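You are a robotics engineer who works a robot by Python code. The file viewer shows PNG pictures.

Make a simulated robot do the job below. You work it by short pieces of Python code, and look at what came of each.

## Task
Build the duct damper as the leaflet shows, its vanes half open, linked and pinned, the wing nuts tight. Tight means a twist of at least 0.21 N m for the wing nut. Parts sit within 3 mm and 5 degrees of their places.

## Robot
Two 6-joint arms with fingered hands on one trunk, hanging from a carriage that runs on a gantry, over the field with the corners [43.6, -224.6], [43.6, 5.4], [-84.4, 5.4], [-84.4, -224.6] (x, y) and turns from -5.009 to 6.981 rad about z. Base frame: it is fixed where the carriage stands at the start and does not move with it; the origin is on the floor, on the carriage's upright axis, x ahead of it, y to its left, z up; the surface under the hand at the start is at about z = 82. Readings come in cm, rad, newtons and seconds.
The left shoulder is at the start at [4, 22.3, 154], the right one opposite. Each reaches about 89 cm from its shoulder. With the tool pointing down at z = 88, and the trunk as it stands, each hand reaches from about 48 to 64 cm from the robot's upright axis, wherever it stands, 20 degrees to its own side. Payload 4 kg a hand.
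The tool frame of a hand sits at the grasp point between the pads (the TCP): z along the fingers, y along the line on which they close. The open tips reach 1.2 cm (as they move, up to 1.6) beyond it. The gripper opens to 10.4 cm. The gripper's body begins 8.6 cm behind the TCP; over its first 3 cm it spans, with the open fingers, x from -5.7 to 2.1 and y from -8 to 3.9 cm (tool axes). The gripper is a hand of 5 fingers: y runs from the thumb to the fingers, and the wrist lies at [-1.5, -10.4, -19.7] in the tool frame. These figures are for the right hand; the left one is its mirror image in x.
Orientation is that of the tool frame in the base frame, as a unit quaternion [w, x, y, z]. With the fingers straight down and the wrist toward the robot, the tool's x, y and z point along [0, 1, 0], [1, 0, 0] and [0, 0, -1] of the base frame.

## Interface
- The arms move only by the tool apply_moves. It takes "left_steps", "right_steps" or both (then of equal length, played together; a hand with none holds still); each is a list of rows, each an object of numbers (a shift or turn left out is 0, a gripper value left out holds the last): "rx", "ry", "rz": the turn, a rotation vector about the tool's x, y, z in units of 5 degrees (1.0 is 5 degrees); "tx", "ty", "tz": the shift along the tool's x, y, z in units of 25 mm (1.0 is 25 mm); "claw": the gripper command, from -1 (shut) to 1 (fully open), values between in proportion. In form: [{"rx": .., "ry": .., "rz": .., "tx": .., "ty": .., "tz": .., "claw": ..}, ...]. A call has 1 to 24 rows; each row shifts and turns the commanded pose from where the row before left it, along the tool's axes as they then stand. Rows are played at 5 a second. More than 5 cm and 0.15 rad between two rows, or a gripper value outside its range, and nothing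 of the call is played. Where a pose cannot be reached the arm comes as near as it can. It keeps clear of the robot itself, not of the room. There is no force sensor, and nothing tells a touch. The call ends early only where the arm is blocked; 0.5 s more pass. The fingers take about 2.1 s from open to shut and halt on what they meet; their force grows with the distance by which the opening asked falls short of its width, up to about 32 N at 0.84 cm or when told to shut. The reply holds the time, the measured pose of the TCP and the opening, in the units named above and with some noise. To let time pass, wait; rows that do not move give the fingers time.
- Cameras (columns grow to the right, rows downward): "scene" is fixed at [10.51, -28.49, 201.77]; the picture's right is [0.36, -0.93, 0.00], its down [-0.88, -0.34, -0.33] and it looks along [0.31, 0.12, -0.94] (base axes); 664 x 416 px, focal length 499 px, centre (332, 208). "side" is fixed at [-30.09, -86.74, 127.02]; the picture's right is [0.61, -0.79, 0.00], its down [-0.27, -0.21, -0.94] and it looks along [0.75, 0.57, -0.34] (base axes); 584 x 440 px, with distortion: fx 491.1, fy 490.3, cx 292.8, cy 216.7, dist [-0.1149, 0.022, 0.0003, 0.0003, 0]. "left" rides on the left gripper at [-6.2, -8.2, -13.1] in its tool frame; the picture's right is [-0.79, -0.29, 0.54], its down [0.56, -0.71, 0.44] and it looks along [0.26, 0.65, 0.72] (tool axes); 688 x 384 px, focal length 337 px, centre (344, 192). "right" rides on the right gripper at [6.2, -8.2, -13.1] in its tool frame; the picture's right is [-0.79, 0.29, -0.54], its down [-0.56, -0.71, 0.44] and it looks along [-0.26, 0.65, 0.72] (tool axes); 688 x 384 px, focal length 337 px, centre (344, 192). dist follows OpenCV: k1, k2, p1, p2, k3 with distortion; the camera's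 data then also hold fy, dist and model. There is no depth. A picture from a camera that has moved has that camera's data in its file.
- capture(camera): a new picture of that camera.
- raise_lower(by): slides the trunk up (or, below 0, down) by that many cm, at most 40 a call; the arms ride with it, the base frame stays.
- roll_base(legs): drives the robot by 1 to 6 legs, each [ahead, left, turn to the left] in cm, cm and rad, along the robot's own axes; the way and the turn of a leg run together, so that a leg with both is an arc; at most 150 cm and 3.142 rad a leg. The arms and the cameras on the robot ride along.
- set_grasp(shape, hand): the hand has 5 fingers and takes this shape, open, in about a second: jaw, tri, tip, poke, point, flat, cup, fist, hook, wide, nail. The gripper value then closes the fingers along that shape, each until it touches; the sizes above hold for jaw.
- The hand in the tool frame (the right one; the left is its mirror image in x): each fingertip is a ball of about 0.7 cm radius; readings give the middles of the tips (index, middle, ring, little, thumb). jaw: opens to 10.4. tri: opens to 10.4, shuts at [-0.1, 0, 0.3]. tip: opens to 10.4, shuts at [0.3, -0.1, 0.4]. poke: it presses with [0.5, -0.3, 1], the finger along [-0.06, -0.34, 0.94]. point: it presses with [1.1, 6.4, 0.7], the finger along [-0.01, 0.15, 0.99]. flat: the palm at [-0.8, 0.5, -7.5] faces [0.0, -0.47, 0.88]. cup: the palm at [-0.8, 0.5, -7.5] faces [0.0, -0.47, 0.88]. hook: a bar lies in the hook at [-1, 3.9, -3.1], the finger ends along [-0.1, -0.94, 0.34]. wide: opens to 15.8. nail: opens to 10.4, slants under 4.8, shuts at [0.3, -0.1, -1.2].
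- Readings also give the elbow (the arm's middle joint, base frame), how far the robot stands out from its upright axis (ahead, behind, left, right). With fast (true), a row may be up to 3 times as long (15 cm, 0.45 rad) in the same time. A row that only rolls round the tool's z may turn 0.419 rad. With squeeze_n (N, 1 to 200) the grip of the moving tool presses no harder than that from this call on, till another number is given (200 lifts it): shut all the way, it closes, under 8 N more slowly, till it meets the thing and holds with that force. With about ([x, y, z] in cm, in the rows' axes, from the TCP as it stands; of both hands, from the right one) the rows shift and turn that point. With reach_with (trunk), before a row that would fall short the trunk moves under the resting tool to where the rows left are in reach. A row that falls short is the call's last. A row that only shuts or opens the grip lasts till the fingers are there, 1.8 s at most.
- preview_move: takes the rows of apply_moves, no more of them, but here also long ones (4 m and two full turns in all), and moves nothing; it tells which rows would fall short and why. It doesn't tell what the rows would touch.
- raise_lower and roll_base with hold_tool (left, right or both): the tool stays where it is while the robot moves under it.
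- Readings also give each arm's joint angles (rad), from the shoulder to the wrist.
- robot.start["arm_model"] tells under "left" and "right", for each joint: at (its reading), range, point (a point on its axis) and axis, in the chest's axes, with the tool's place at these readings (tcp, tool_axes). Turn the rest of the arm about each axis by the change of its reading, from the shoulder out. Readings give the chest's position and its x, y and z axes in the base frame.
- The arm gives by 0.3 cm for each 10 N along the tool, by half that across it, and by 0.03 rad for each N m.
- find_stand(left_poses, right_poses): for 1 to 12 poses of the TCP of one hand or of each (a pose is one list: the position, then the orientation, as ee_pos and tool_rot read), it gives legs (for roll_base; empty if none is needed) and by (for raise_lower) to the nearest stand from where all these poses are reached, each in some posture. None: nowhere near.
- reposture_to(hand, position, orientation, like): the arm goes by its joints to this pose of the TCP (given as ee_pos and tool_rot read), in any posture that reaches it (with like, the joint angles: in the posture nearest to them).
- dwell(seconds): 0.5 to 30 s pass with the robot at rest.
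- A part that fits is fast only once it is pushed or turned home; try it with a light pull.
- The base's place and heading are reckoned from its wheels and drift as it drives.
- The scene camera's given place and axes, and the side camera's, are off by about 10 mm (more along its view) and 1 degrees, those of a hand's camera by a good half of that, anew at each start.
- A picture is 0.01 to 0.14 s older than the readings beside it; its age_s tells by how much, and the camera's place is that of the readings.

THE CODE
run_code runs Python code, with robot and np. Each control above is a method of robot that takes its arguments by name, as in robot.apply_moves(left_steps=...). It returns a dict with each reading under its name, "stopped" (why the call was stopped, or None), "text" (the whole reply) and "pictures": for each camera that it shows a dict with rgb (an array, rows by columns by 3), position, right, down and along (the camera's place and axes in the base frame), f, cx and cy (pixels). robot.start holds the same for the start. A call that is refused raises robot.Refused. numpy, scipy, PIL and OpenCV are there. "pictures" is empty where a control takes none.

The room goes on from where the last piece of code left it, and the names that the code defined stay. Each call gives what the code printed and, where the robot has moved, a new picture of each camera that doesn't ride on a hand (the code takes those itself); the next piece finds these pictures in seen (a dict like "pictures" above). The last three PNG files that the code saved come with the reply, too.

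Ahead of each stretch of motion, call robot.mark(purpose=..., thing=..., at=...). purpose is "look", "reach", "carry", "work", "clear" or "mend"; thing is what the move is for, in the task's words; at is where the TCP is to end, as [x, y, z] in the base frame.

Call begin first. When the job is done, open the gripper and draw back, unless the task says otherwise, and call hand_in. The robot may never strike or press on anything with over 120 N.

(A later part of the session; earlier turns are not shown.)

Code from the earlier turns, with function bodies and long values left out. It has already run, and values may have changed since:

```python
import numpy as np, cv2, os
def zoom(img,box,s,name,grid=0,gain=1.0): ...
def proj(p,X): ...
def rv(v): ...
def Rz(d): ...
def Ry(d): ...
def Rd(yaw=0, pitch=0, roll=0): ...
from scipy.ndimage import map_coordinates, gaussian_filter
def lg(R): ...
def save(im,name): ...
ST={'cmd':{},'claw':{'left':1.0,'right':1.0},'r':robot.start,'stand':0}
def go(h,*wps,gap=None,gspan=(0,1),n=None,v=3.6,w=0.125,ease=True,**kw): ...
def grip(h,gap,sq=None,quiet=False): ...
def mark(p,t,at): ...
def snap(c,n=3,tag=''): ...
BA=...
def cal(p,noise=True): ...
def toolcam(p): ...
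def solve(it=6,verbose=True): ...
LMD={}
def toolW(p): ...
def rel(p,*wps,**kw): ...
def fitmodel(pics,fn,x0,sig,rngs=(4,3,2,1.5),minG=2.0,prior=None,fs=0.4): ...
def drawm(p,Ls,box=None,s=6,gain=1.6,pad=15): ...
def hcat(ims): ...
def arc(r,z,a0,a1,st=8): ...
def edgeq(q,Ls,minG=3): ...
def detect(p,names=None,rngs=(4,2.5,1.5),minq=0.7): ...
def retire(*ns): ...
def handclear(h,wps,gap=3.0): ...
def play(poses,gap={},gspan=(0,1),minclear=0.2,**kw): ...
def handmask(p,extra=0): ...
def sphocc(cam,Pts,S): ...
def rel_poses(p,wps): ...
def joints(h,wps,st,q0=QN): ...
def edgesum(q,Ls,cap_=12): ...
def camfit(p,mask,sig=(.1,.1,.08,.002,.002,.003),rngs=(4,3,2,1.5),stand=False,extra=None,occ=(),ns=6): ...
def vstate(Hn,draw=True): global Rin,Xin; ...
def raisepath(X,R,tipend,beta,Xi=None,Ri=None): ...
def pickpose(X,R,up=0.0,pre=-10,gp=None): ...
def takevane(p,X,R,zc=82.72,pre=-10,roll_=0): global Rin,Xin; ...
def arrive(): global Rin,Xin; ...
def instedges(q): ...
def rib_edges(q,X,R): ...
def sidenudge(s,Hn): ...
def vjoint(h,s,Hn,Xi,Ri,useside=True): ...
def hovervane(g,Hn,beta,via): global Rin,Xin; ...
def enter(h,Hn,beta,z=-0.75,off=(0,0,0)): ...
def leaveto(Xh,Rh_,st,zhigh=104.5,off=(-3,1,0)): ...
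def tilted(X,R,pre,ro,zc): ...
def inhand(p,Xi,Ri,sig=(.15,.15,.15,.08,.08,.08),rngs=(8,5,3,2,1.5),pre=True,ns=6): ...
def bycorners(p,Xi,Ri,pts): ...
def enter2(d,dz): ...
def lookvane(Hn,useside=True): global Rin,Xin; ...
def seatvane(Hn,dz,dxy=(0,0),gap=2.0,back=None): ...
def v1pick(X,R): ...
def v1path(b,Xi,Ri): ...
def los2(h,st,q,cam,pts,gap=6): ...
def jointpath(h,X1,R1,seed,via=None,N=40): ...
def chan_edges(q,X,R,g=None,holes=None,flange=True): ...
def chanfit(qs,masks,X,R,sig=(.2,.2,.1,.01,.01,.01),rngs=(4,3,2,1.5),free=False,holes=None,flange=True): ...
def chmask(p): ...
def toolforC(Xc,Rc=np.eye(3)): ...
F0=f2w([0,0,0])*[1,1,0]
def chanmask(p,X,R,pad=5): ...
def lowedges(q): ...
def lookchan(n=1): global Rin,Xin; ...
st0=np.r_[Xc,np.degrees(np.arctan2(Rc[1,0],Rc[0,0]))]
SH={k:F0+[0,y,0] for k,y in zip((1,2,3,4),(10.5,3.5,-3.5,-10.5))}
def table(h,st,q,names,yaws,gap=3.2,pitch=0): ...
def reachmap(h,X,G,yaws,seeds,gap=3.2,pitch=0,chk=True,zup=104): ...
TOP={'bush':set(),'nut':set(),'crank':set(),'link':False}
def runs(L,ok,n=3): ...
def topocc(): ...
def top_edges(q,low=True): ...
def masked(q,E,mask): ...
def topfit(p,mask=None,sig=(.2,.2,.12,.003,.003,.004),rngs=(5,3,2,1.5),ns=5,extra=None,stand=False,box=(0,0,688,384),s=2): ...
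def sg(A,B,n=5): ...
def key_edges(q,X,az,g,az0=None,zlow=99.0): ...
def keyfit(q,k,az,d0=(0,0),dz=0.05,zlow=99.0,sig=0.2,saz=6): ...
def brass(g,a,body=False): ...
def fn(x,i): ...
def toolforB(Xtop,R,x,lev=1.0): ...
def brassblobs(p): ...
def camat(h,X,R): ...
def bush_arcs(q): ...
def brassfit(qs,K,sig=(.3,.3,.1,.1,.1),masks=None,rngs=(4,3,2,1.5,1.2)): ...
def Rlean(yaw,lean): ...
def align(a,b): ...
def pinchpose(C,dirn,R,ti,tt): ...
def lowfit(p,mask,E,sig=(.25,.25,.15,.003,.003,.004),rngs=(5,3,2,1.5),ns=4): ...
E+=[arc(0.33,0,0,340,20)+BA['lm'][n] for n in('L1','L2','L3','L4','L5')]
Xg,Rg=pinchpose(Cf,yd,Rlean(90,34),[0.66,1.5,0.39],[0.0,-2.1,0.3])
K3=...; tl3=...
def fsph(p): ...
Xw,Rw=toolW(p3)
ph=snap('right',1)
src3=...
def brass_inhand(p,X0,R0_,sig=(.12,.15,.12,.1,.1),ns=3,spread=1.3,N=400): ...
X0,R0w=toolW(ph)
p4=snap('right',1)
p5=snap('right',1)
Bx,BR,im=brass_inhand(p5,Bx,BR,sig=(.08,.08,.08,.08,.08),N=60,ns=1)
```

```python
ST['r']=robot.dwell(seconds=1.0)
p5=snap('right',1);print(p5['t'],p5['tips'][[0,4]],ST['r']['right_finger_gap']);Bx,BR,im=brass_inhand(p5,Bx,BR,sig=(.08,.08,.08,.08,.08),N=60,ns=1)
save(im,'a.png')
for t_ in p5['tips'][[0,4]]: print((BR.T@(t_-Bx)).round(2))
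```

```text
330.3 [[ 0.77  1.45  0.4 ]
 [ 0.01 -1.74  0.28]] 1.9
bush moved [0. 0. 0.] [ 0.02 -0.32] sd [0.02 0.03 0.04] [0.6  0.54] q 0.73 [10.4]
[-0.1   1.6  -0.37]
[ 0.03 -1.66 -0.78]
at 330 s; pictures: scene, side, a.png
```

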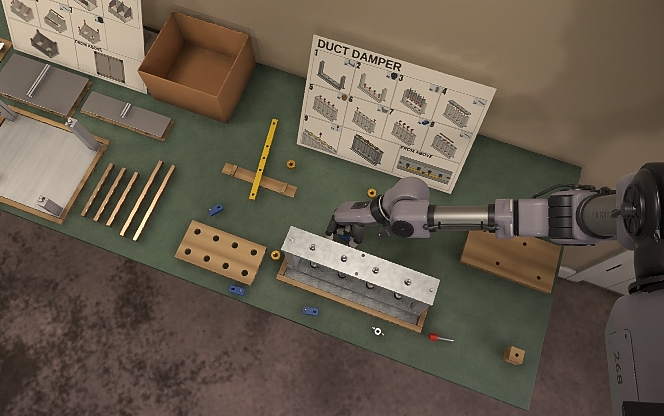

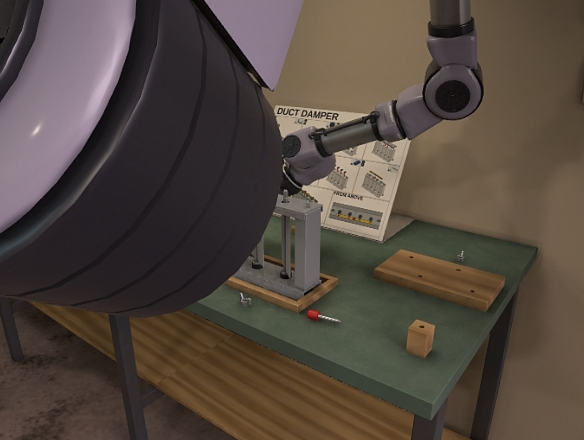

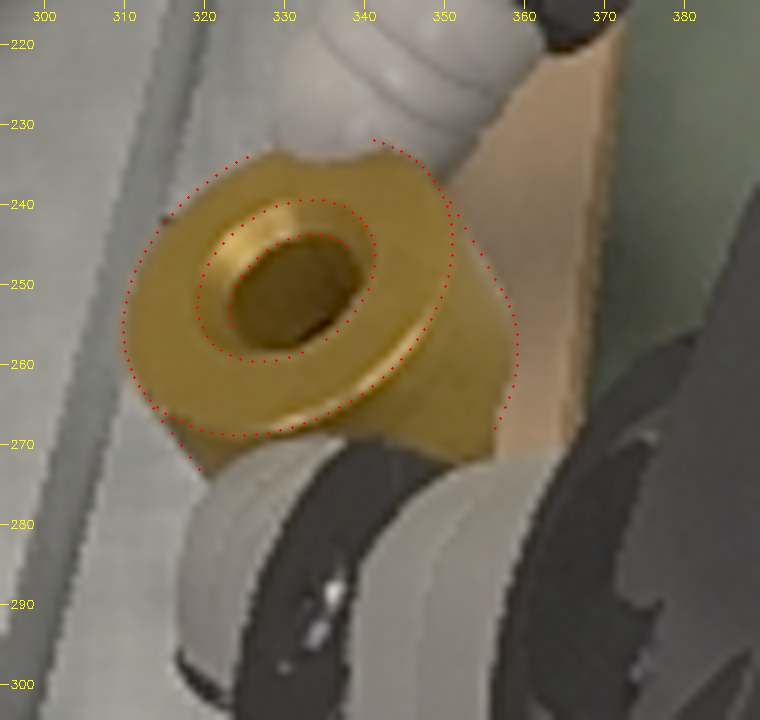

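```python
def toolforB(Xtop,Rn,Bx,BR):
    Rt=align(Rn@BR[:,2],[0,0,1])@Rn;return np.array(Xtop,float)-Rt@Bx,Rt
k=4;Rn=Rlean(104,55)@Rlean(90,34).T@Rg
Xt,Rt=toolforB(SH[k]+[0,0,104.4],Rn,Bx,BR);print(Rt.round(2))
Xs,_=toolforB(SH[k]+[0,0,100.2],Rn,Bx,BR)
X0,R0w=toolW(p5);Rm=R0w@rv(lg(R0w.T@Rt)*0.7)
wps=[(X0+[2.5,-1.5,5],R0w@rv(lg(R0w.T@Rt)*0.2)),(np.array([43.5,-30,102.5]),Rm),(Xt+[3,1.5,0.8],Rt),(Xt,Rt)]
print(joints('right',[(X0,R0w)]+wps+[(Xs,Rt)],st0,np.array(ST['r']['right_joint angles']))[::2])
print(handclear('right',[(Xt,Rt),(Xs,Rt)],2.2))
mark('carry','brass bush',Xs)
rel(p5,*wps,v=3.0)
ph=snap('right',2);print(ph['tips'][[0,4]],ST['r']['right_finger_gap']);Bx,BR,im=brass_inhand(ph,Bx,BR,sig=(.08,.08,.08,.08,.08),N=200,ns=2)
save(im,'b.png');save(topfit(ph),'a.png')
```

```text
[[-0.56 -0.12 -0.82]
 [-0.03  0.99 -0.13]
 [ 0.83 -0.05 -0.56]]
[[-0.23  0.32  0.    1.43  0.83 -0.45  0.23  0.    0.3 ]
 [-0.49  0.6   0.    1.76  1.16 -0.44  0.27  0.    0.29]
 [-0.79  0.98  0.    2.    1.75 -0.17  0.04  0.    0.02]
 [-0.83  1.02  0.    2.05  2.34 -0.2  -0.51  0.    0.05]
 [-0.74  0.63  0.    1.99  1.7  -0.41 -0.17  0.    0.26]]
(-0.52, 3, 5, 'chan')
right t=333.1 pos [ 35.91 -36.4  103.66] err [-0.1  -0.39  0.04] rot err(deg) [ 0.35  0.58 -0.48] gap 1.76 
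[[ 0.77  1.45  0.4 ]
 [ 0.01 -1.67  0.34]] 1.76
bush moved [-0.04 -0.01  0.04] [-0.39 -1.44] sd [0.02 0.03 0.04] [0.63 0.44] q 0.76 [11.3 11.3]
cam nudge [-0.05 -0.03 -0.01] [-0.04  0.01 -0.  ] sd [0.09 0.17 0.09] rms 0.13 q 1.00 [12. 12. 12. 12. 12.]
at 333 s; pictures: scene, side, b.png, a.png
```

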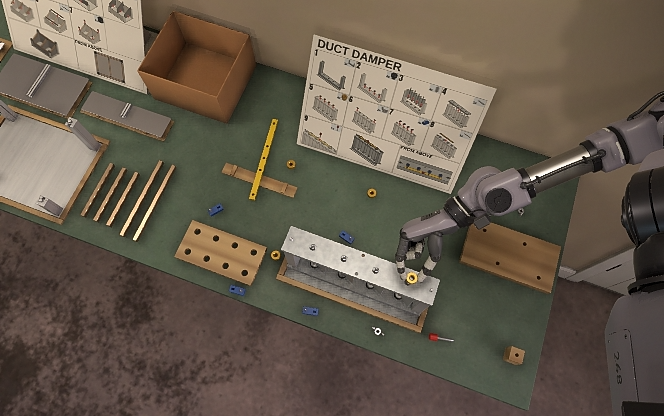

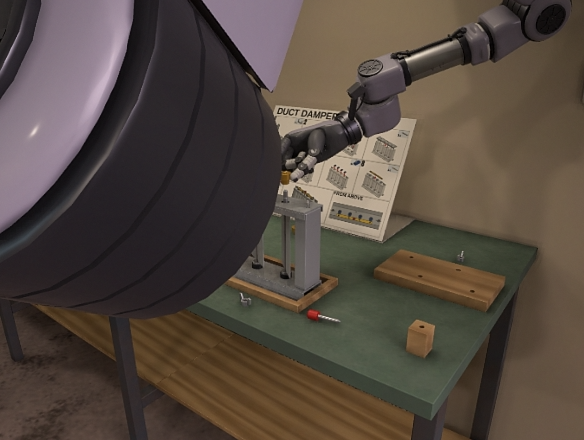

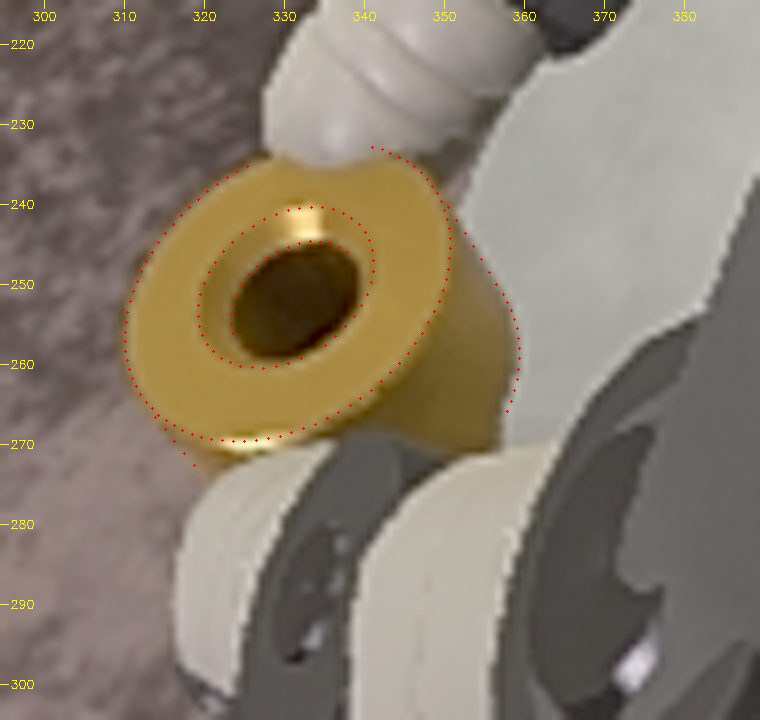

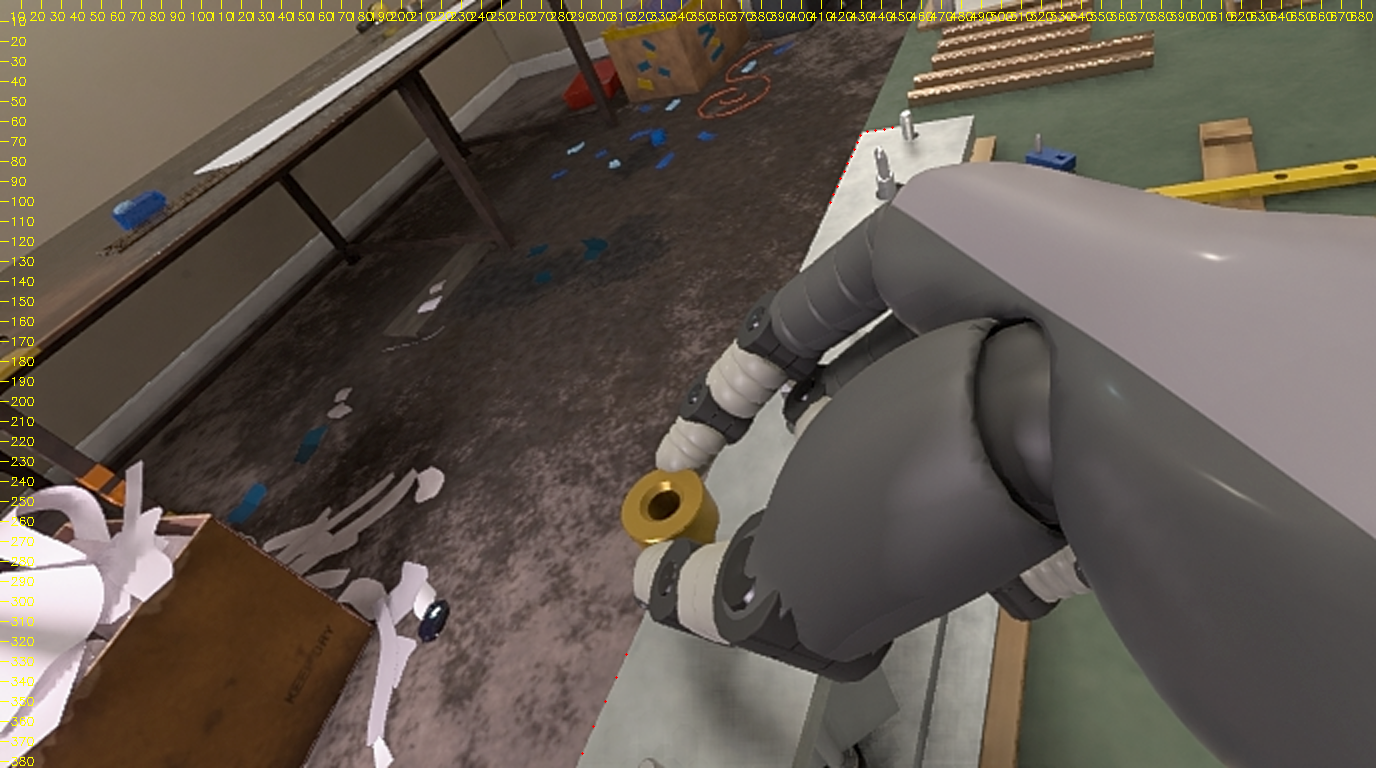

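```python
def tightmask(p,pad=4):
    m=np.zeros(p['rgb'].shape[:2],np.uint8)
    poly=np.array([(316,290),(308,255),(326,230),(328,218),(345,188),(383,137),(436,103),(455,84),(500,79),(560,91),(620,103),(688,106),(688,384),(592,384),(546,322),(515,312),(495,305),(442,340),(400,342),(355,324),(320,308)])
    cv2.fillPoly(m,[poly],1);return cv2.dilate(m,np.ones((2*pad+1,2*pad+1),np.uint8))>0
def studs(q):
    out=[]
    for y in(15.4,-15.4):
        X=F0+[0,y,0];v=X-q['position'];t=np.arctan2(v[1],v[0])
        for s in(1,-1): d=0.3*np.array([np.cos(t+s*np.pi/2),np.sin(t+s*np.pi/2),0]);out.append(sg(X+d+[0,0,99.1],X+d+[0,0,100.1],6))
    return out
save(topfit(ph,tightmask(ph),extra=studs),'a.png')
Xw,Rw=toolW(ph);Kh=Xw+Rw@Bx;print('hand',Kh-SH[k],Rw@BR[:,2])
sc=snap('scene',4);sd_=snap('side',4);qsc=cal(sc);qsd=cal(sd_)
E1=[arc(1.08,0,0,356,6)+Kh,arc(.5,-.07,0,350,12)+Kh]
Ks,tls,im1=brassfit([qsc],Kh,sig=(.3,.3,.02,.01,.01),rngs=(2,1.5,1.2))
print('scene',Ks-SH[k])
def sil(q,X,r,z0,z1,n=6):
    v=X-q['position'];t=np.arctan2(v[1],v[0]);return [sg(X*[1,1,0]+r*np.array([np.cos(t+s*np.pi/2),np.sin(t+s*np.pi/2),0])+[0,0,z0],X*[1,1,0]+r*np.array([np.cos(t+s*np.pi/2),np.sin(t+s*np.pi/2),0])+[0,0,z1],n) for s in(1,-1)]
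im2=drawm(qsd,sil(qsd,Kh,1.1,Kh[2]-1.1,Kh[2])+sil(qsd,Kh,.65,Kh[2]-1.9,Kh[2]-1.2)+sil(qsd,SH[k],.39,99,101.2),(265,160,315,215),14,1.3)
save(hcat([im1,im2]),'b.png')
```

```text
cam nudge [-0.07  0.07 -0.02] [-0.08 -0.04  0.09] sd [0.07 0.15 0.08] rms 0.29 q 0.86 [11. 11. 11. 11. 11.]
hand [ -0.09   0.   104.25] [-0.03 -0.    1.  ]
brass [ 35.29 -36.54 104.25] [0.07 0.02] sd [0.02 0.02 0.02] [0.57 0.57] rms 0.34 q 0.46
scene [ -0.04   0.02 104.25]
at 333 s; pictures: a.png, b.png
```

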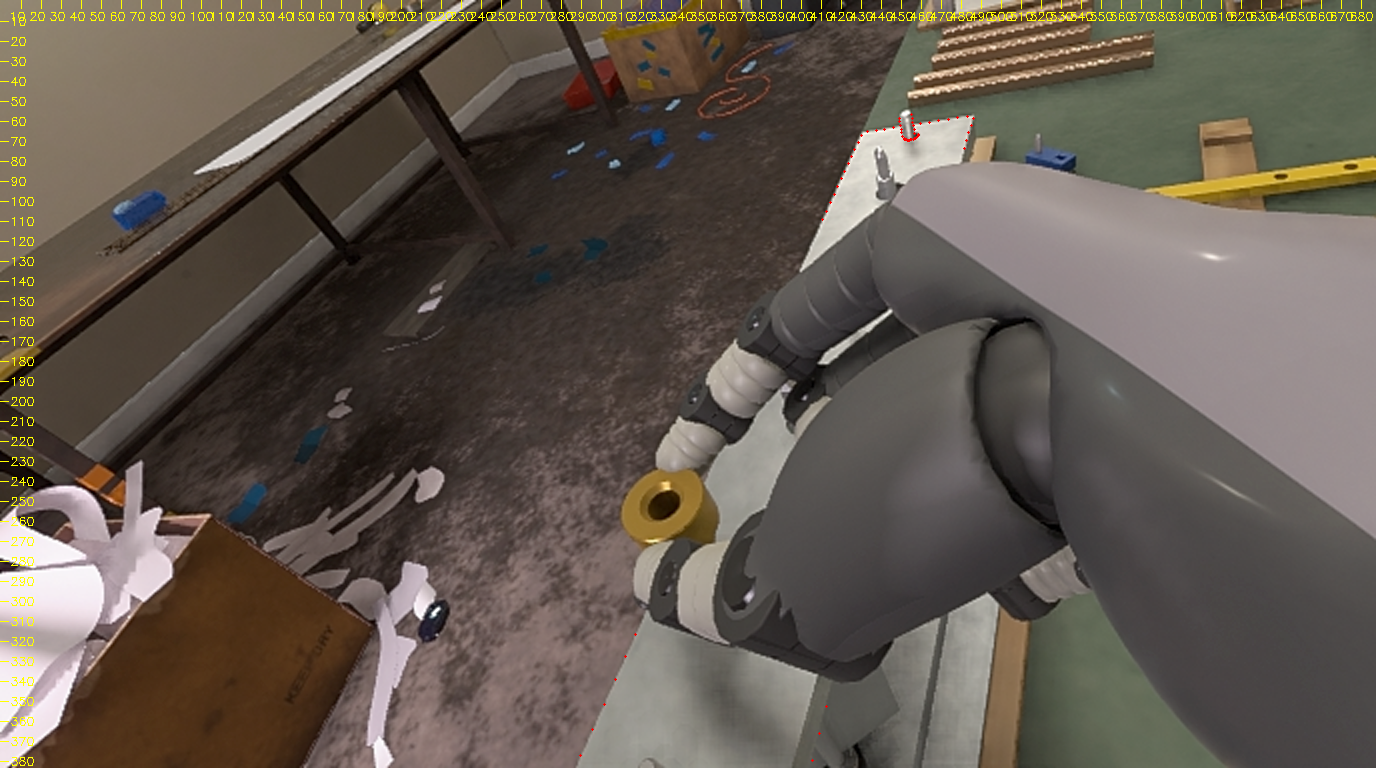

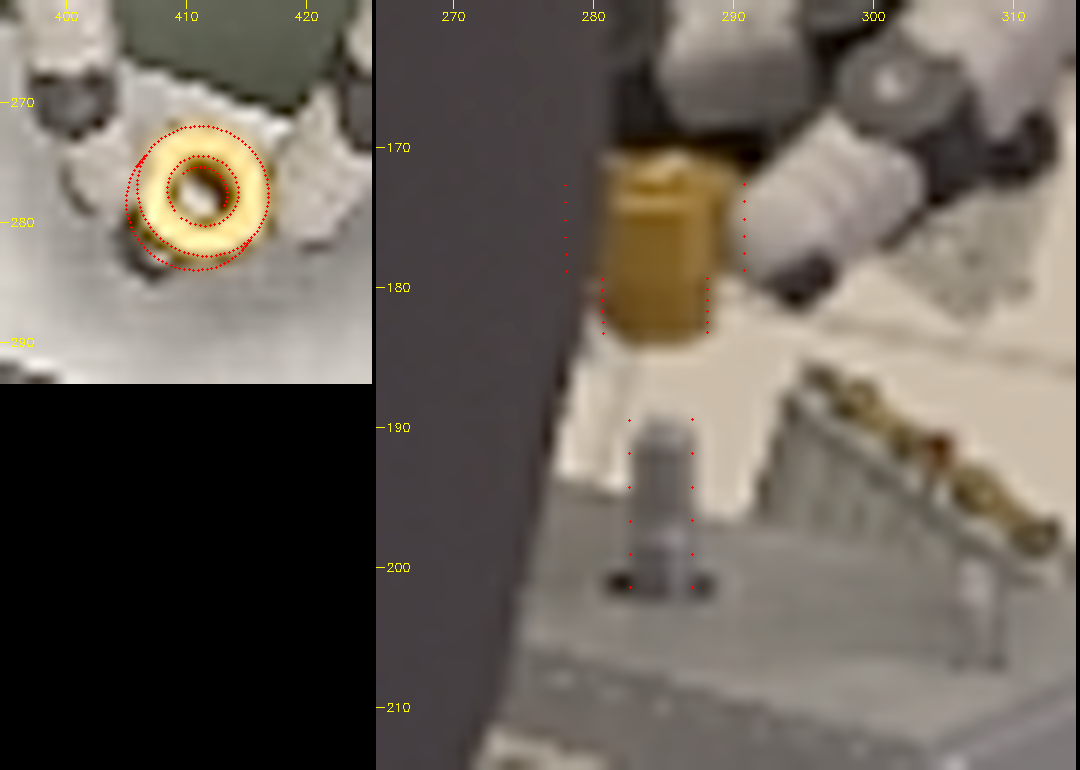

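```python
Bx2=Bx+Rw.T@np.array([0.03,0.01,0])
def Bp(d,z): return toolforB(SH[k]+[d[0],d[1],z],Rw,Bx2,BR)
rel(ph,Bp((.04,.03),103.4),Bp((.04,.03),102.2),Bp((.07,.06),101.2),Bp((.09,.08),100.6),v=0.7,minclear=-2)
ph2=snap('right',2);print(ph2['tips'][[0,4]],ST['r']['right_finger_gap']);Bx3,BR3,im=brass_inhand(ph2,Bx,BR,sig=(.1,.1,.1,.1,.1),N=200,ns=2)
topfit(ph2,tightmask(ph2),extra=studs);Xw,Rw=toolW(ph2);Kh=Xw+Rw@Bx3;print('hand',Kh-SH[k],Rw@BR3[:,2])
sd_=snap('side',4);save(hcat([im,zoom(sd_['rgb'],(265,170,315,220),14,None,10,1.3)]),'a.png')
```

```text
right clearance -0.08 row 6 sphere 5 chan
right t=334.7 pos [ 35.81 -36.3  100.02] err [-0.34 -0.35  0.06] rot err(deg) [ 0.27  0.89 -0.47] gap 1.76 
[[ 0.77  1.45  0.4 ]
 [ 0.07 -1.71  0.29]] 1.76
bush moved [ 0.12 -0.02 -0.05] [1.22 3.57] sd [0.02 0.03 0.04] [0.71 0.49] q 0.75 [11.4 11.3]
cam nudge [-0.16  0.21 -0.01] [ 0.04 -0.14  0.02] sd [0.04 0.02 0.05] rms 0.29 q 0.88 [10.9 10.9 10.9 10.9  9.4]
hand [ -0.04   0.19 100.9 ] [ 0.07 -0.01  1.  ]
at 335 s; pictures: scene, side, a.png
```

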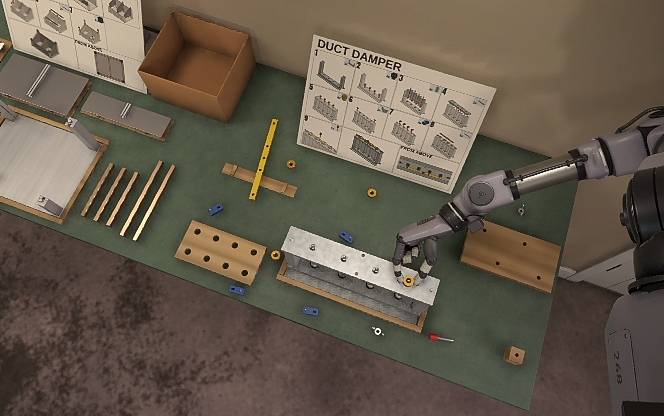

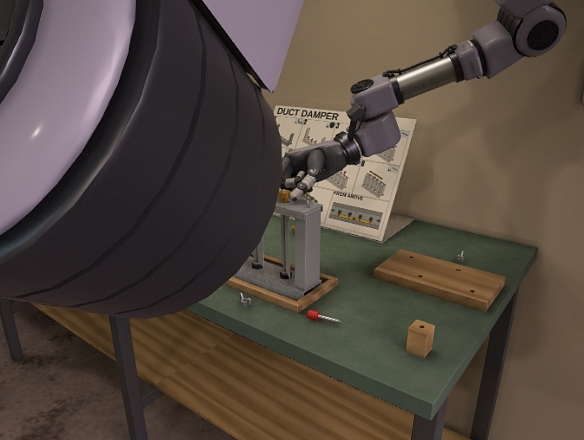

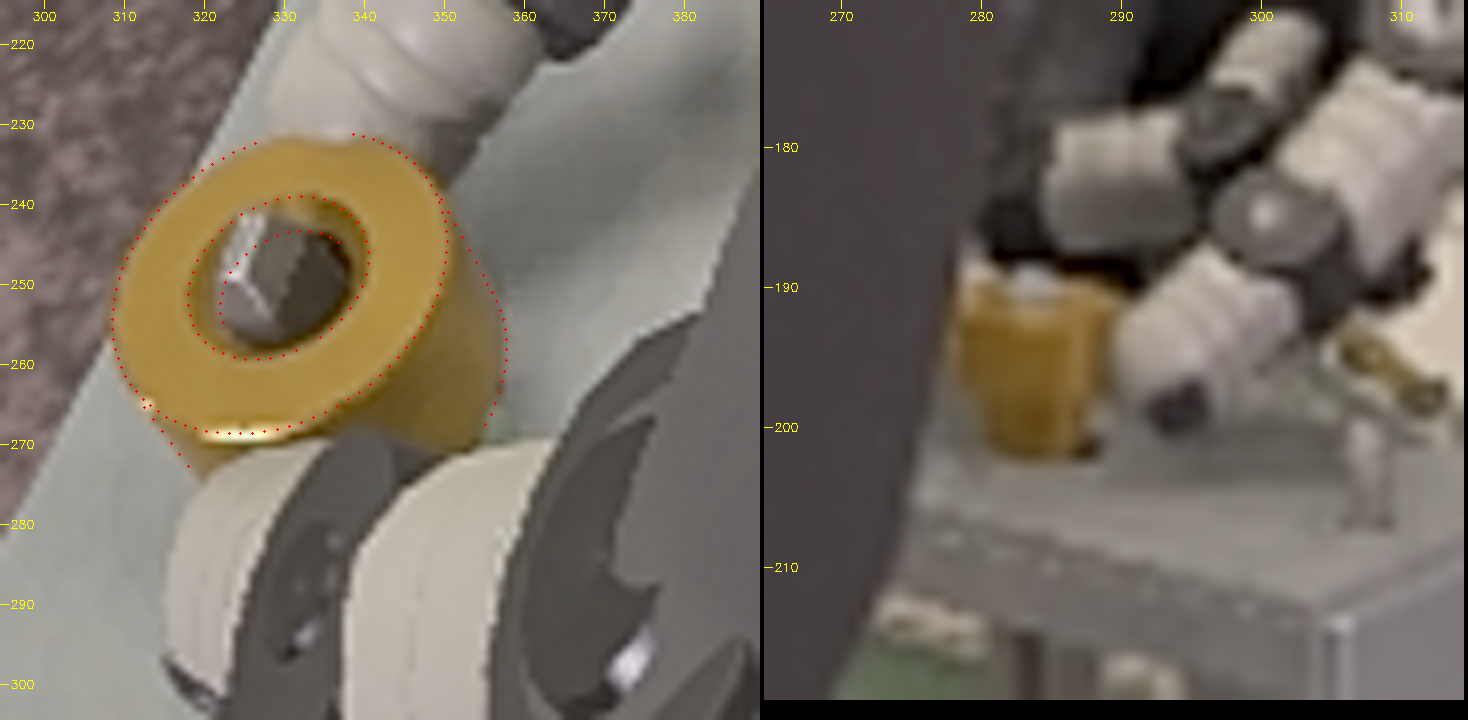

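```python
sc=snap('scene',4);Ks,tls,im1=brassfit([cal(sc)],Kh,sig=(.3,.3,.02,.01,.01),rngs=(2,1.5,1.2));print('scene',Ks-SH[k])
X,R=ST['cmd']['right'];d=np.array([0.21,-0.12,0])
play({'right':[(X+d*0.5+[0,0,0.3],R),(X+d+[0,0,0.3],R),(X+d+[0,0,0.1],R),(X+d+[0,0,-0.15],R),(X+d+[0,0,-0.3],R)]},minclear=-2)
ph2=snap('right',2);print(ph2['tips'][[0,4]],ST['r']['right_finger_gap']);Bx3,BR3,im=brass_inhand(ph2,Bx3,BR3,sig=(.1,.1,.1,.1,.1),N=200,ns=2)
topfit(ph2,tightmask(ph2),extra=studs);Xw,Rw=toolW(ph2);Kh=Xw+Rw@Bx3;print('hand',Kh-SH[k],Rw@BR3[:,2])
sd_=snap('side',4);save(hcat([im,zoom(sd_['rgb'],(265,170,315,220),14,None,10,1.3)]),'a.png')
```

```text
brass [ 35.37 -36.39 100.9 ] [-0.1   0.19] sd [0.02 0.02 0.02] [0.55 0.55] rms 0.27 q 0.41
scene [  0.04   0.17 100.9 ]
right clearance -0.38 row 4 sphere 5 chan
right t=336.1 pos [ 36.13 -36.35  99.82] err [-0.23 -0.28  0.16] rot err(deg) [ 0.32  0.79 -0.62] gap 1.76 
[[ 0.77  1.45  0.4 ]
 [ 0.07 -1.71  0.29]] 1.76
bush moved [-0.03 -0.02  0.02] [-0.83 -0.92] sd [0.02 0.03 0.05] [0.66 0.5 ] q 0.75 [10.9 10.9]
cam nudge [-0.1   0.15 -0.01] [-0.07 -0.18  0.03] sd [0.03 0.02 0.05] rms 0.25 q 0.89 [11.1 11.1 11.1 11.1 11. ]
hand [  0.17   0.12 100.56] [0.05 0.   1.  ]
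at 336 s; pictures: scene, side, a.png
```

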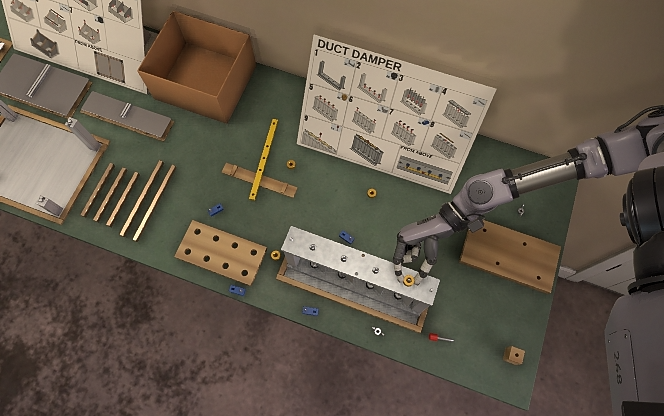

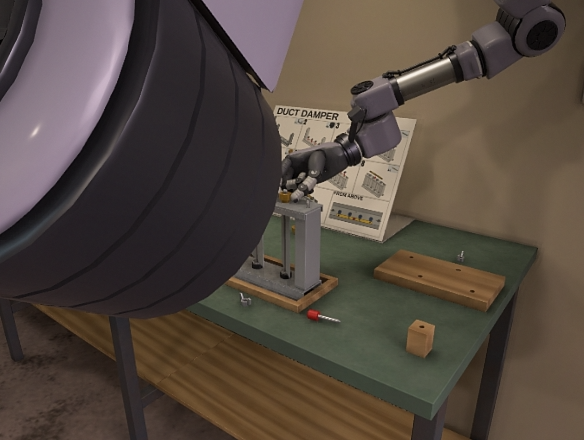

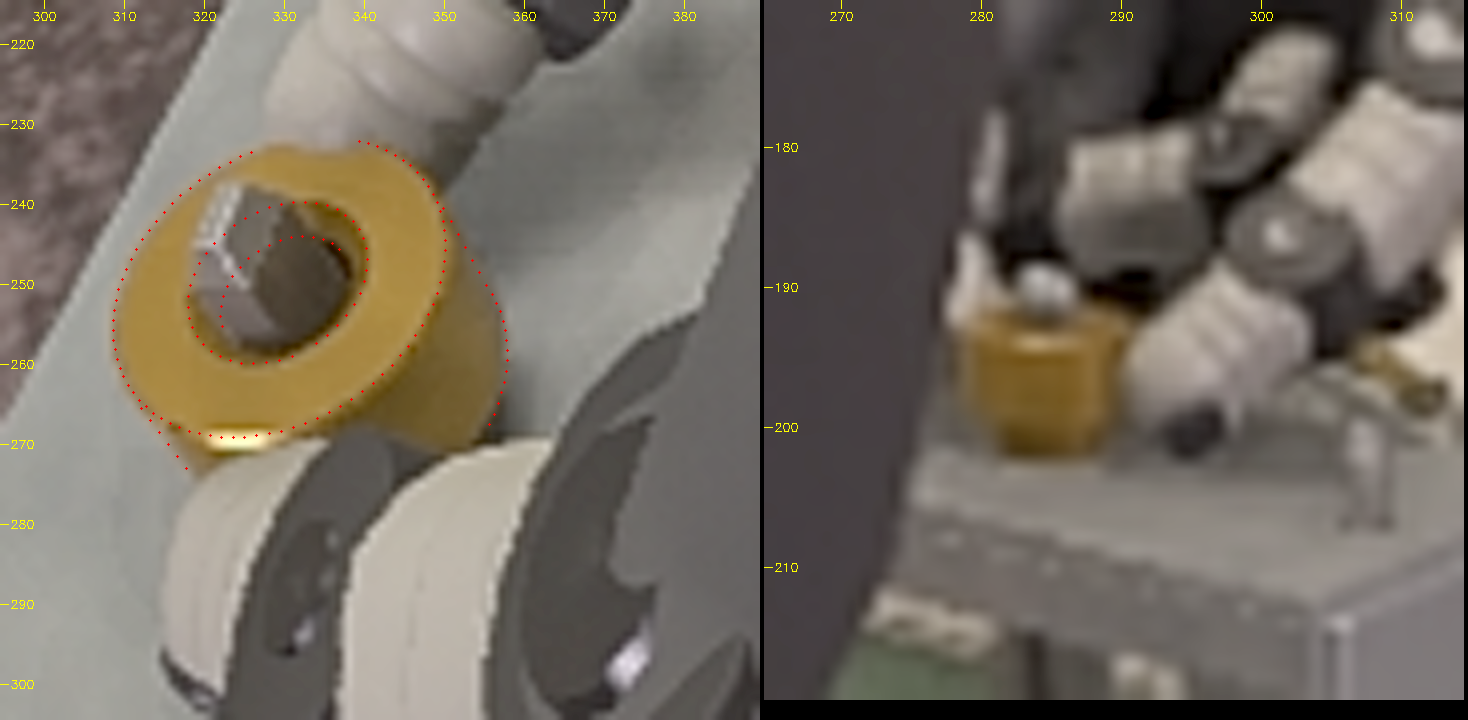

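```python
X,R=ST['cmd']['right']
mark('clear','brass bush',X+[2,0,5])
play({'right':[(X+[0,0,0.03],R),(X+[0,0,0.08],R),(X+[0,0,0.12],R)]},{'right':3.0},squeeze_n=4,minclear=-2,quiet=True)
X,R=ST['cmd']['right']
go('right',(X+[0.6,0,2.2],R),(X+[4,2,5.5],R),minclear=-2)
sd_=snap('side',4);h=snap('right',2);save(hcat([zoom(h['rgb'],(200,150,450,384),3,None,20,1.2),zoom(sd_['rgb'],(265,170,315,220),14,None,10,1.3)]),'a.png')
```

```text
right clearance -0.37 row 0 sphere 5 chan
right t=339.1 pos [ 40.12 -34.39 105.28] err [-0.24 -0.32  0.  ] rot err(deg) [ 0.23  0.68 -0.56] gap 2.85
at 339 s; pictures: scene, side, a.png
```

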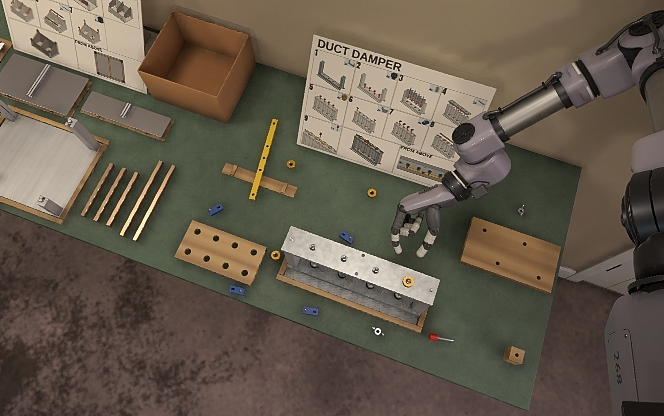

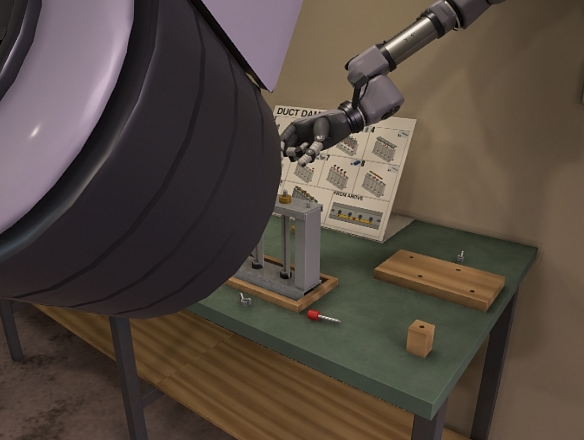

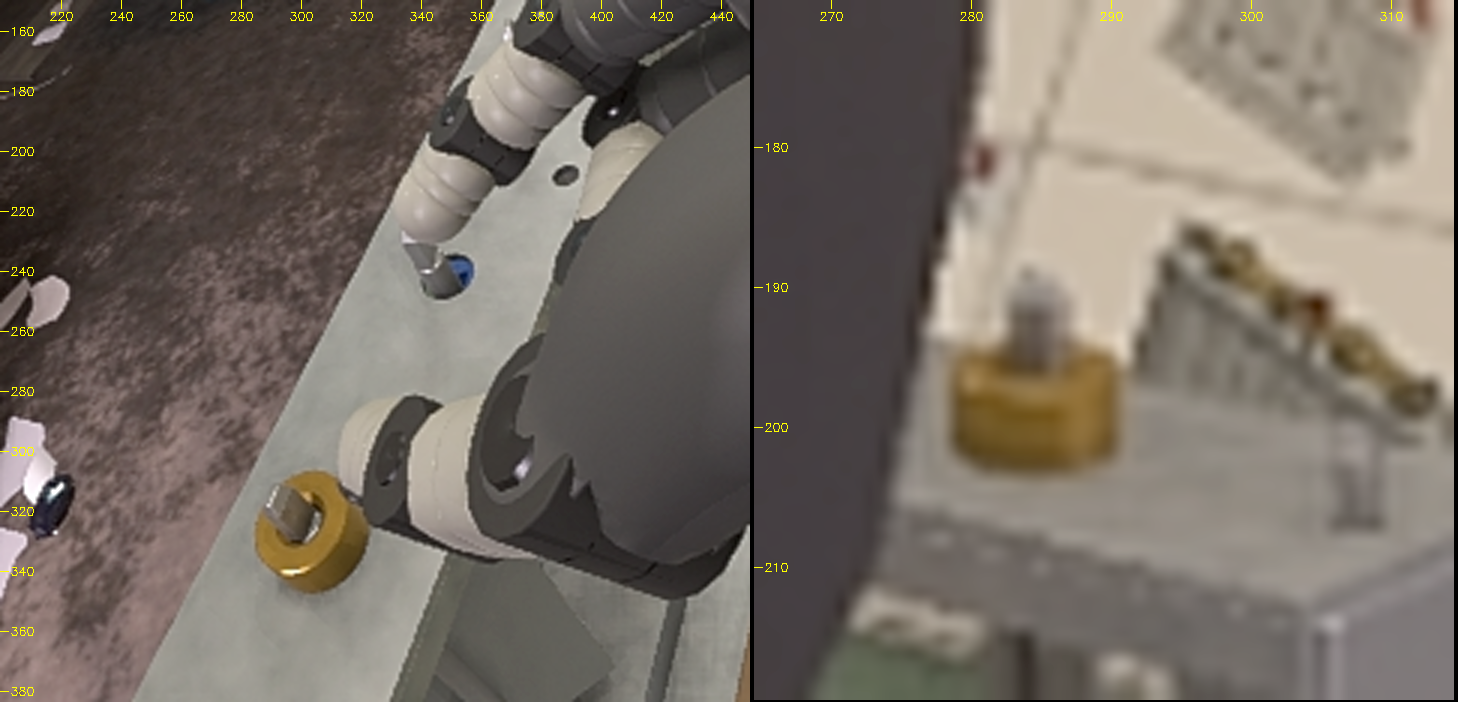

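```python
TOP['bush'].add(4)
for n in ('b3',):
    try: retire(n)
    except Exception as e: print(e)
print(list(LMD))
topfit(h,tightmask(h,8),extra=studs);X0,R0w=toolW(h);qn=np.array(ST['r']['right_joint angles']);print(qn)
K=BA['lm']['b2'].copy()
TI,TT=np.array([0.77,1.55,0.39]),np.array([0.0,-1.85,0.27])
def pinchR(yaw,lean=0):
    u=TI-TT;return Rz(yaw-90)@Ry(lean)@Rd(90)@align(u,[0,1,0])
for yaw in (150,165,175,185):
  for lean in (0,15):
    R=pinchR(yaw,lean);Xg=K-[0,0,0.56]-R@((TI+TT)/2)
    wps=[(X0,R0w),(Xg+[-3,-3,14],R),(Xg,R)];J=joints('right',wps,st0,qn)
    J2=joints('right',[(Xg,R),(Xg+[-5,-2,20],R),(SH[3]+[0,0,104],pinchR(160,lean)),(SH[3]+[0,0,100],pinchR(160,lean))],st0,J[-1,:7])
    print(yaw,lean,J[-1],J[:,-1].min().round(2),J2[:,-1].min().round(2),handclear('right',wps,3.2))
```

```text
['L1', 'L2', 'L3', 'L4', 'L5', 'B1', 'B2', 'B3', 'B4', 'R1', 'R2', 'R3', 'R4', 'R5', 'R6', 'R7', 'R8', 'b1', 'b2', 'b4']
cam nudge [-0.04 -0.01  0.  ] [ 0.06 -0.11 -0.06] sd [0.06 0.04 0.07] rms 0.26 q 0.87 [11.3 11.3 11.3 11.3 11.3]
[-0.83  1.1   0.    1.94  2.85 -0.28 -0.93]
150 0 [-0.11  0.63  0.    1.07  1.51 -0.76 -1.37  0.    0.61] 0.02 0.14 (1.48, 23, 8, 'table')
150 15 [ 0.24  0.61  0.    0.57  1.49 -1.08 -1.47  0.    0.27] 0.02 0.24 (-0.61, 23, 32, 'leaf5')
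165 0 [ 0.03  0.62  0.    0.89  1.53 -0.99 -1.67  0.    0.59] 0.02 0.15 (0.78, 24, 32, 'leaf5')
165 15 [ 0.51  0.56  0.    0.18  1.32 -1.25 -1.83  2.69 -0.27] -0.27 -0.27 (-0.61, 23, 32, 'leaf5')
175 0 [ 0.15  0.61  0.    0.73  1.48 -1.13 -1.87  0.    0.43] 0.02 0.22 (0.37, 25, 32, 'leaf5')
175 15 [ 0.61  0.54  0.    0.06  1.19 -1.32 -1.98  4.55 -0.45] -0.45 -0.36 (-0.15, 24, 32, 'leaf5')
185 0 [ 0.39  0.58  0.    0.38  1.36 -1.25 -2.16  0.03  0.08] 0.02 -13.09 (0.29, 27, 32, 'leaf5')
185 15 [ 0.25  0.55  0.    0.74  1.22 -1.46 -1.74  5.38 -0.54] -0.54 -13.84 (0.41, 26, 32, 'leaf4')
at 339 s; pictures: none, as the robot has not moved
```

```python
FC=np.array([0.37,-0.18,0.33])
R=pinchR(142);Xg=K-[0,0,0.56]-R@FC
Xa=Xg+[-3,-3,13];P1=rel_poses(h,[(Xa,R)])[0]
J=joints('right',[(X0,R0w),(Xa,R)],st0,qn)
jp=jointpath('right',P1[0],P1[1],J[-1,:7],N=10)
mark('reach','brass bush',Xg)
wps=jp+rel_poses(h,[(Xg+[0,0,6],R),(Xg+[0,0,2.6],R)])
print(np.round([w[0] for w in wps],1))
go('right',*wps,gap=3.2)
p=snap('right',2);print(detect(p,list(LMD)));solve(2,1);save(p['rgb'],'a.png')
```

```text
to [-0.61  0.9   0.    1.83  1.04 -0.49 -0.37]
[[ 41.3 -33.8 104. ]
 [ 42.3 -33.4 102.8]
 [ 43.5 -32.8 101.6]
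 [ 44.9 -32.1 100.4]
 [ 46.4 -31.2  99.4]
 [ 47.9 -30.2  98.4]
 [ 49.6 -29.   97.7]
 [ 51.4 -27.7  97.2]
 [ 53.2 -26.2  96.9]
 [ 55.  -24.7  96.9]
 [ 58.  -21.7  89.9]
 [ 58.  -21.7  86.5]]
right t=342.5 pos [ 57.59 -22.    86.31] err [-0.38 -0.29 -0.19] rot err(deg) [ 0.11  0.88 -0.32] gap 3.0 
['R1', 'R2', 'R3', 'R4', 'b2']
n 347 median px 0.09 view rms [0.05 0.04 0.04] [0.05 0.05 0.06]
outliers []
at 343 s; pictures: scene, side, a.png
```

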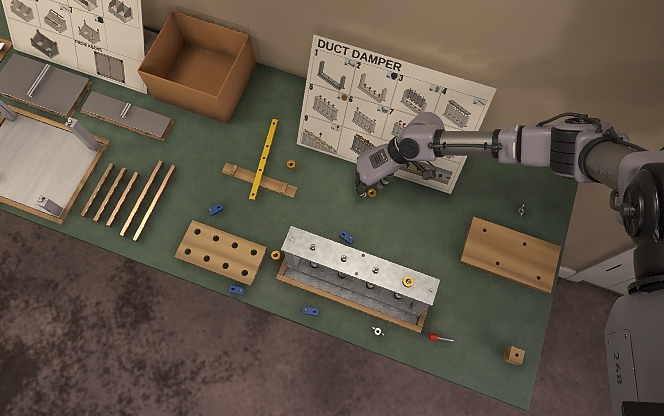

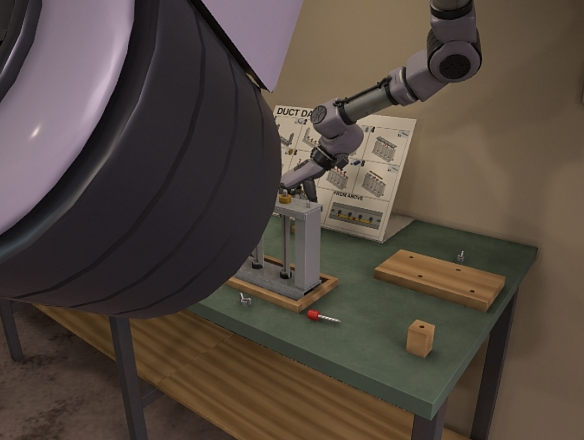

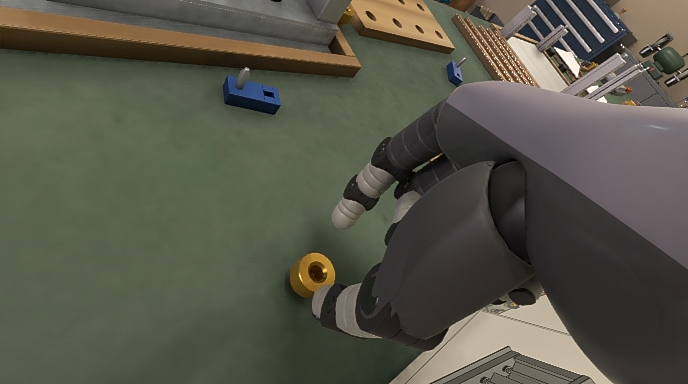

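```python
src4='''
def bush_on_table(p,K):
    Xw,Rw=toolW(p);Bx,BR,im=brass_inhand(p,Rw.T@(K-Xw),Rw.T.copy(),sig=(.1,.1,.06,.004,.004),N=100,ns=2);K2=Xw+Rw@Bx;print('bush at',K2,'off',K2-K);return K2,im
def pinch_bush(h,p,K2,R,sq=8):
    Xg=K2-[0,0,0.56]-R@FC*([1,1,1] if h=='right' else [1,1,1])
    rel(p,(Xg+[0,0,0.9],R),(Xg,R),v=1.2,minclear=-1)
    p3=snap(h,1);Bx,BR,im=brass_inhand(p3,R.T@(K2-Xg),R.T.copy(),sig=(.1,.1,.08,.004,.004),N=100,ns=2);c=Bx-0.56*BR[:,2];print('flange centre in tool',c,'off',c-FC)
    return p3,Bx,BR,im
def close_on(h,Bx,BR,sq=8):
    grip(h,0,sq,quiet=True)
    ph=snap(h,1);t=ph['tips'];m=(t[0]+t[4])/2;c=Bx-0.56*BR[:,2];u=(t[0]-t[4])/np.linalg.norm(t[0]-t[4])
    Bx,BR,im=brass_inhand(ph,Bx+u*((m-c)@u),BR,sig=(.1,.1,.08,.06,.06),N=300,ns=2);print('gap',ST['r'][h+'_finger_gap'],[(BR.T@(x-Bx)).round(2) for x in t[[0,4]]])
    return ph,Bx,BR,im
'''
open('lib19.py','a').write(src4);exec(compile(src4,'lib19e.py','exec'))
K2,im0=bush_on_table(p,BA['lm']['b2'])
p3,Bx,BR,im1=pinch_bush('right',p,K2,R)
c=Bx-0.56*BR[:,2]-FC
ims=[im1]
if abs(c[0])<0.13 and abs(c[2])<0.15 and abs(c[1])<0.3:
    ph,Bx,BR,im2=close_on('right',Bx,BR);ims.append(im2)
save(hcat(ims),'a.png')
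```

```text
bush moved [ 0.   -0.01 -0.02] [ 0.12 -0.05] sd [0.01 0.02 0.04] [0.22 0.22] q 0.88 [11.6 11.6]
bush at [ 57.55 -22.43  84.15] off [ 0.01 -0.01  0.02]
right t=343.6 pos [ 57.61 -22.16  84.04] err [-0.52 -0.42 -0.13] rot err(deg) [-0.1  0.7 -0.4] gap 3.0 
bush moved [-0.02 -0.18 -0.03] [0.08 0.02] sd [0.02 0.02 0.04] [0.21 0.21] q 0.80 [11.  10.9]
flange centre in tool [ 0.35 -0.36  0.3 ] off [-0.02 -0.18 -0.03]
bush moved [-0.13  0.07  0.03] [-1.95 -0.7 ] sd [0.02 0.03 0.05] [0.5 0.7] q 0.79 [10.9 10.6]
gap 1.77 [array([-1.25,  0.94, -0.47]), array([ 1.29, -1.  , -0.62])]
at 345 s; pictures: scene, side, a.png
```

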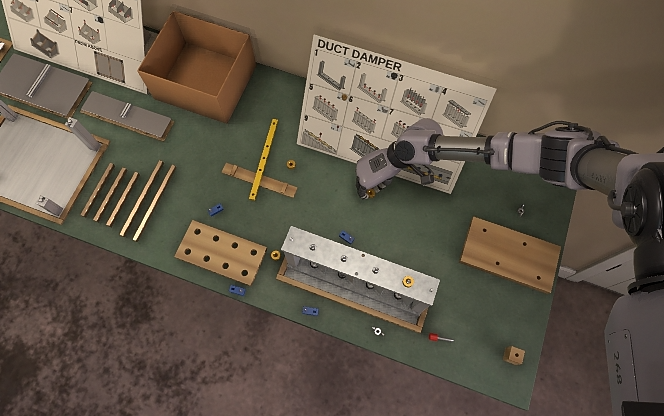

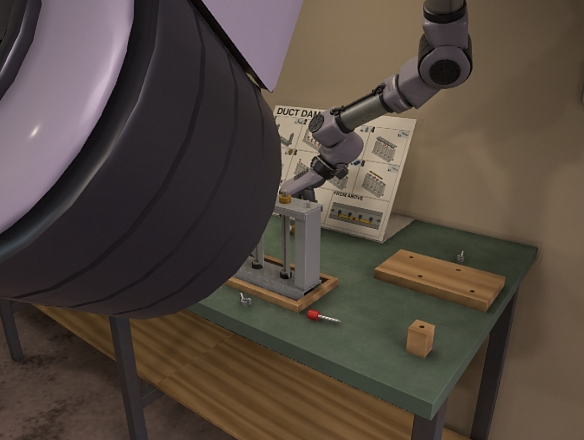

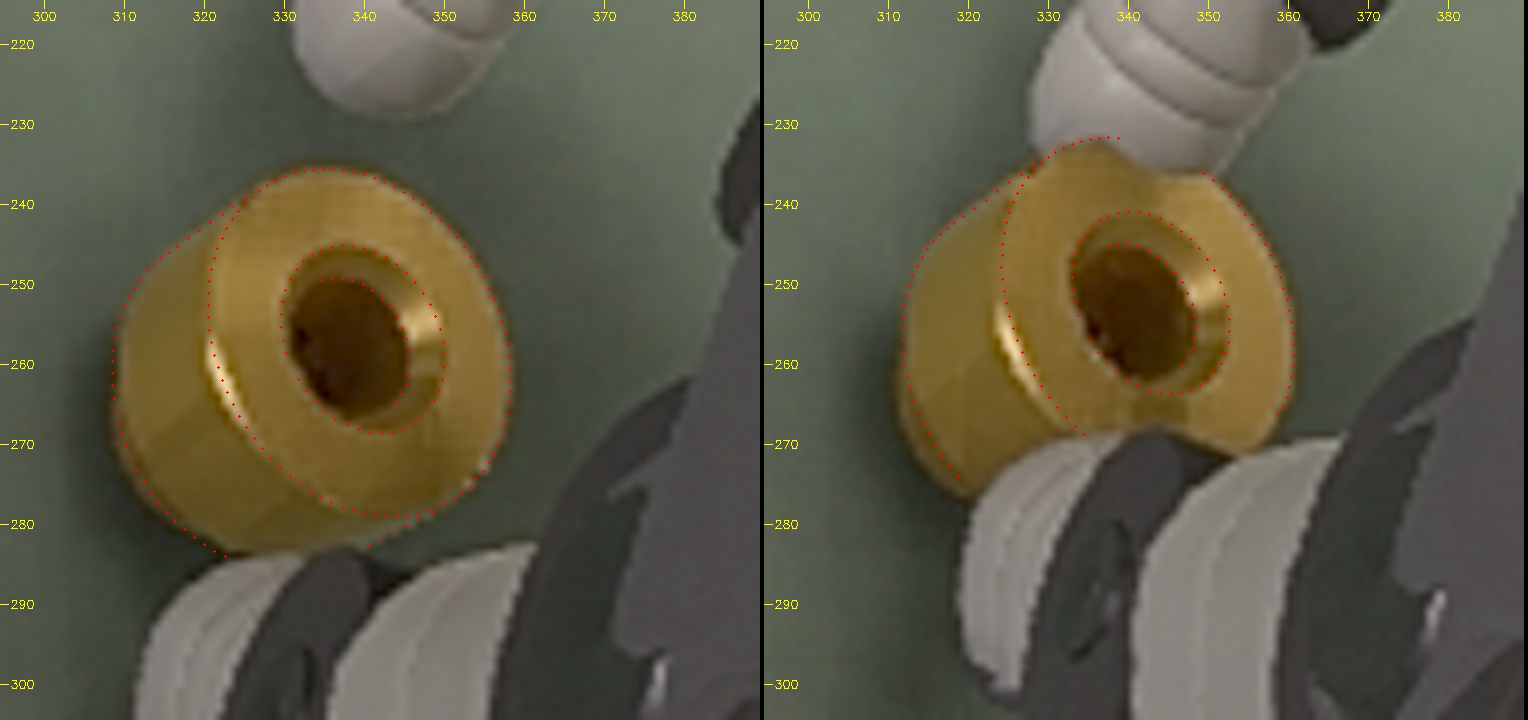

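```python
retire('b2')
src5='''
def toolforB(Xtop,Rn,Bx,BR):
    Rt=align(Rn@BR[:,2],[0,0,1])@Rn;return np.array(Xtop,float)-Rt@Bx,Rt
def look_bush(h,k,Bx,BR,stand=False):
    ph=snap(h,2);Bx,BR,im=brass_inhand(ph,Bx,BR,sig=(.08,.08,.08,.08,.08),N=200,ns=2)
    im2=topfit(ph,tightmask(ph),extra=studs,stand=stand);Xw,Rw=toolW(ph);Kh=Xw+Rw@Bx;a=Rw@BR[:,2];t=ph['tips']
    print('gap',ST['r'][h+'_finger_gap'],'top',Kh-SH[k],'axis',a,'bottom',Kh-2*a-SH[k],'tips at',[(BR.T@(x-Bx))[2].round(2) for x in t[[0,4]]])
    save(im2,'a.png');save(im,'b.png');return ph,Bx,BR
'''
open('lib19.py','a').write(src5);exec(compile(src5,'lib19f.py','exec'))
k=3;X0,R0w=toolW(p);X0=K2-R0w@Bx
Xt,Rt=toolforB(SH[k]+[0,0,104.2],pinchR(162),Bx,BR)
mark('carry','brass bush',Xt-[0,0,3.9])
wps=[(X0+[-0.2,0,3],R0w),(X0+[-5,-1,16],pinchR(147)),(Xt+[5,1,1.0],Rt),(Xt,Rt)]
print(joints('right',[(X0,R0w)]+wps,st0,np.array(ST['r']['right_joint angles']))[:,-1])
rel(p3,*wps,v=3.2)
ph,Bx,BR=look_bush('right',k,Bx,BR)
```

```text
[0.5  0.48 0.47 0.44 0.39 0.45 0.38 0.27 0.26]
right t=348.2 pos [ 35.78 -29.09 104.27] err [-0.22 -0.21  0.12] rot err(deg) [ 0.04  0.62 -0.4 ] gap 1.78 
bush moved [-0.03 -0.    0.04] [-0.32  0.43] sd [0.02 0.03 0.05] [0.53 0.65] q 0.80 [11.4 11.4]
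cam nudge [-0.04 -0.01 -0.07] [ 0.02 -0.12 -0.01] sd [0.05 0.05 0.03] rms 0.30 q 0.65 [9.8 9.8 9.7 9.7 5.9]
gap 1.78 top [  0.42   0.24 104.45] axis [0. 0. 1.] bottom [  0.42   0.23 102.45] tips at [np.float64(-0.44), np.float64(-0.58)]
at 348 s; pictures: scene, side, a.png, b.png
```

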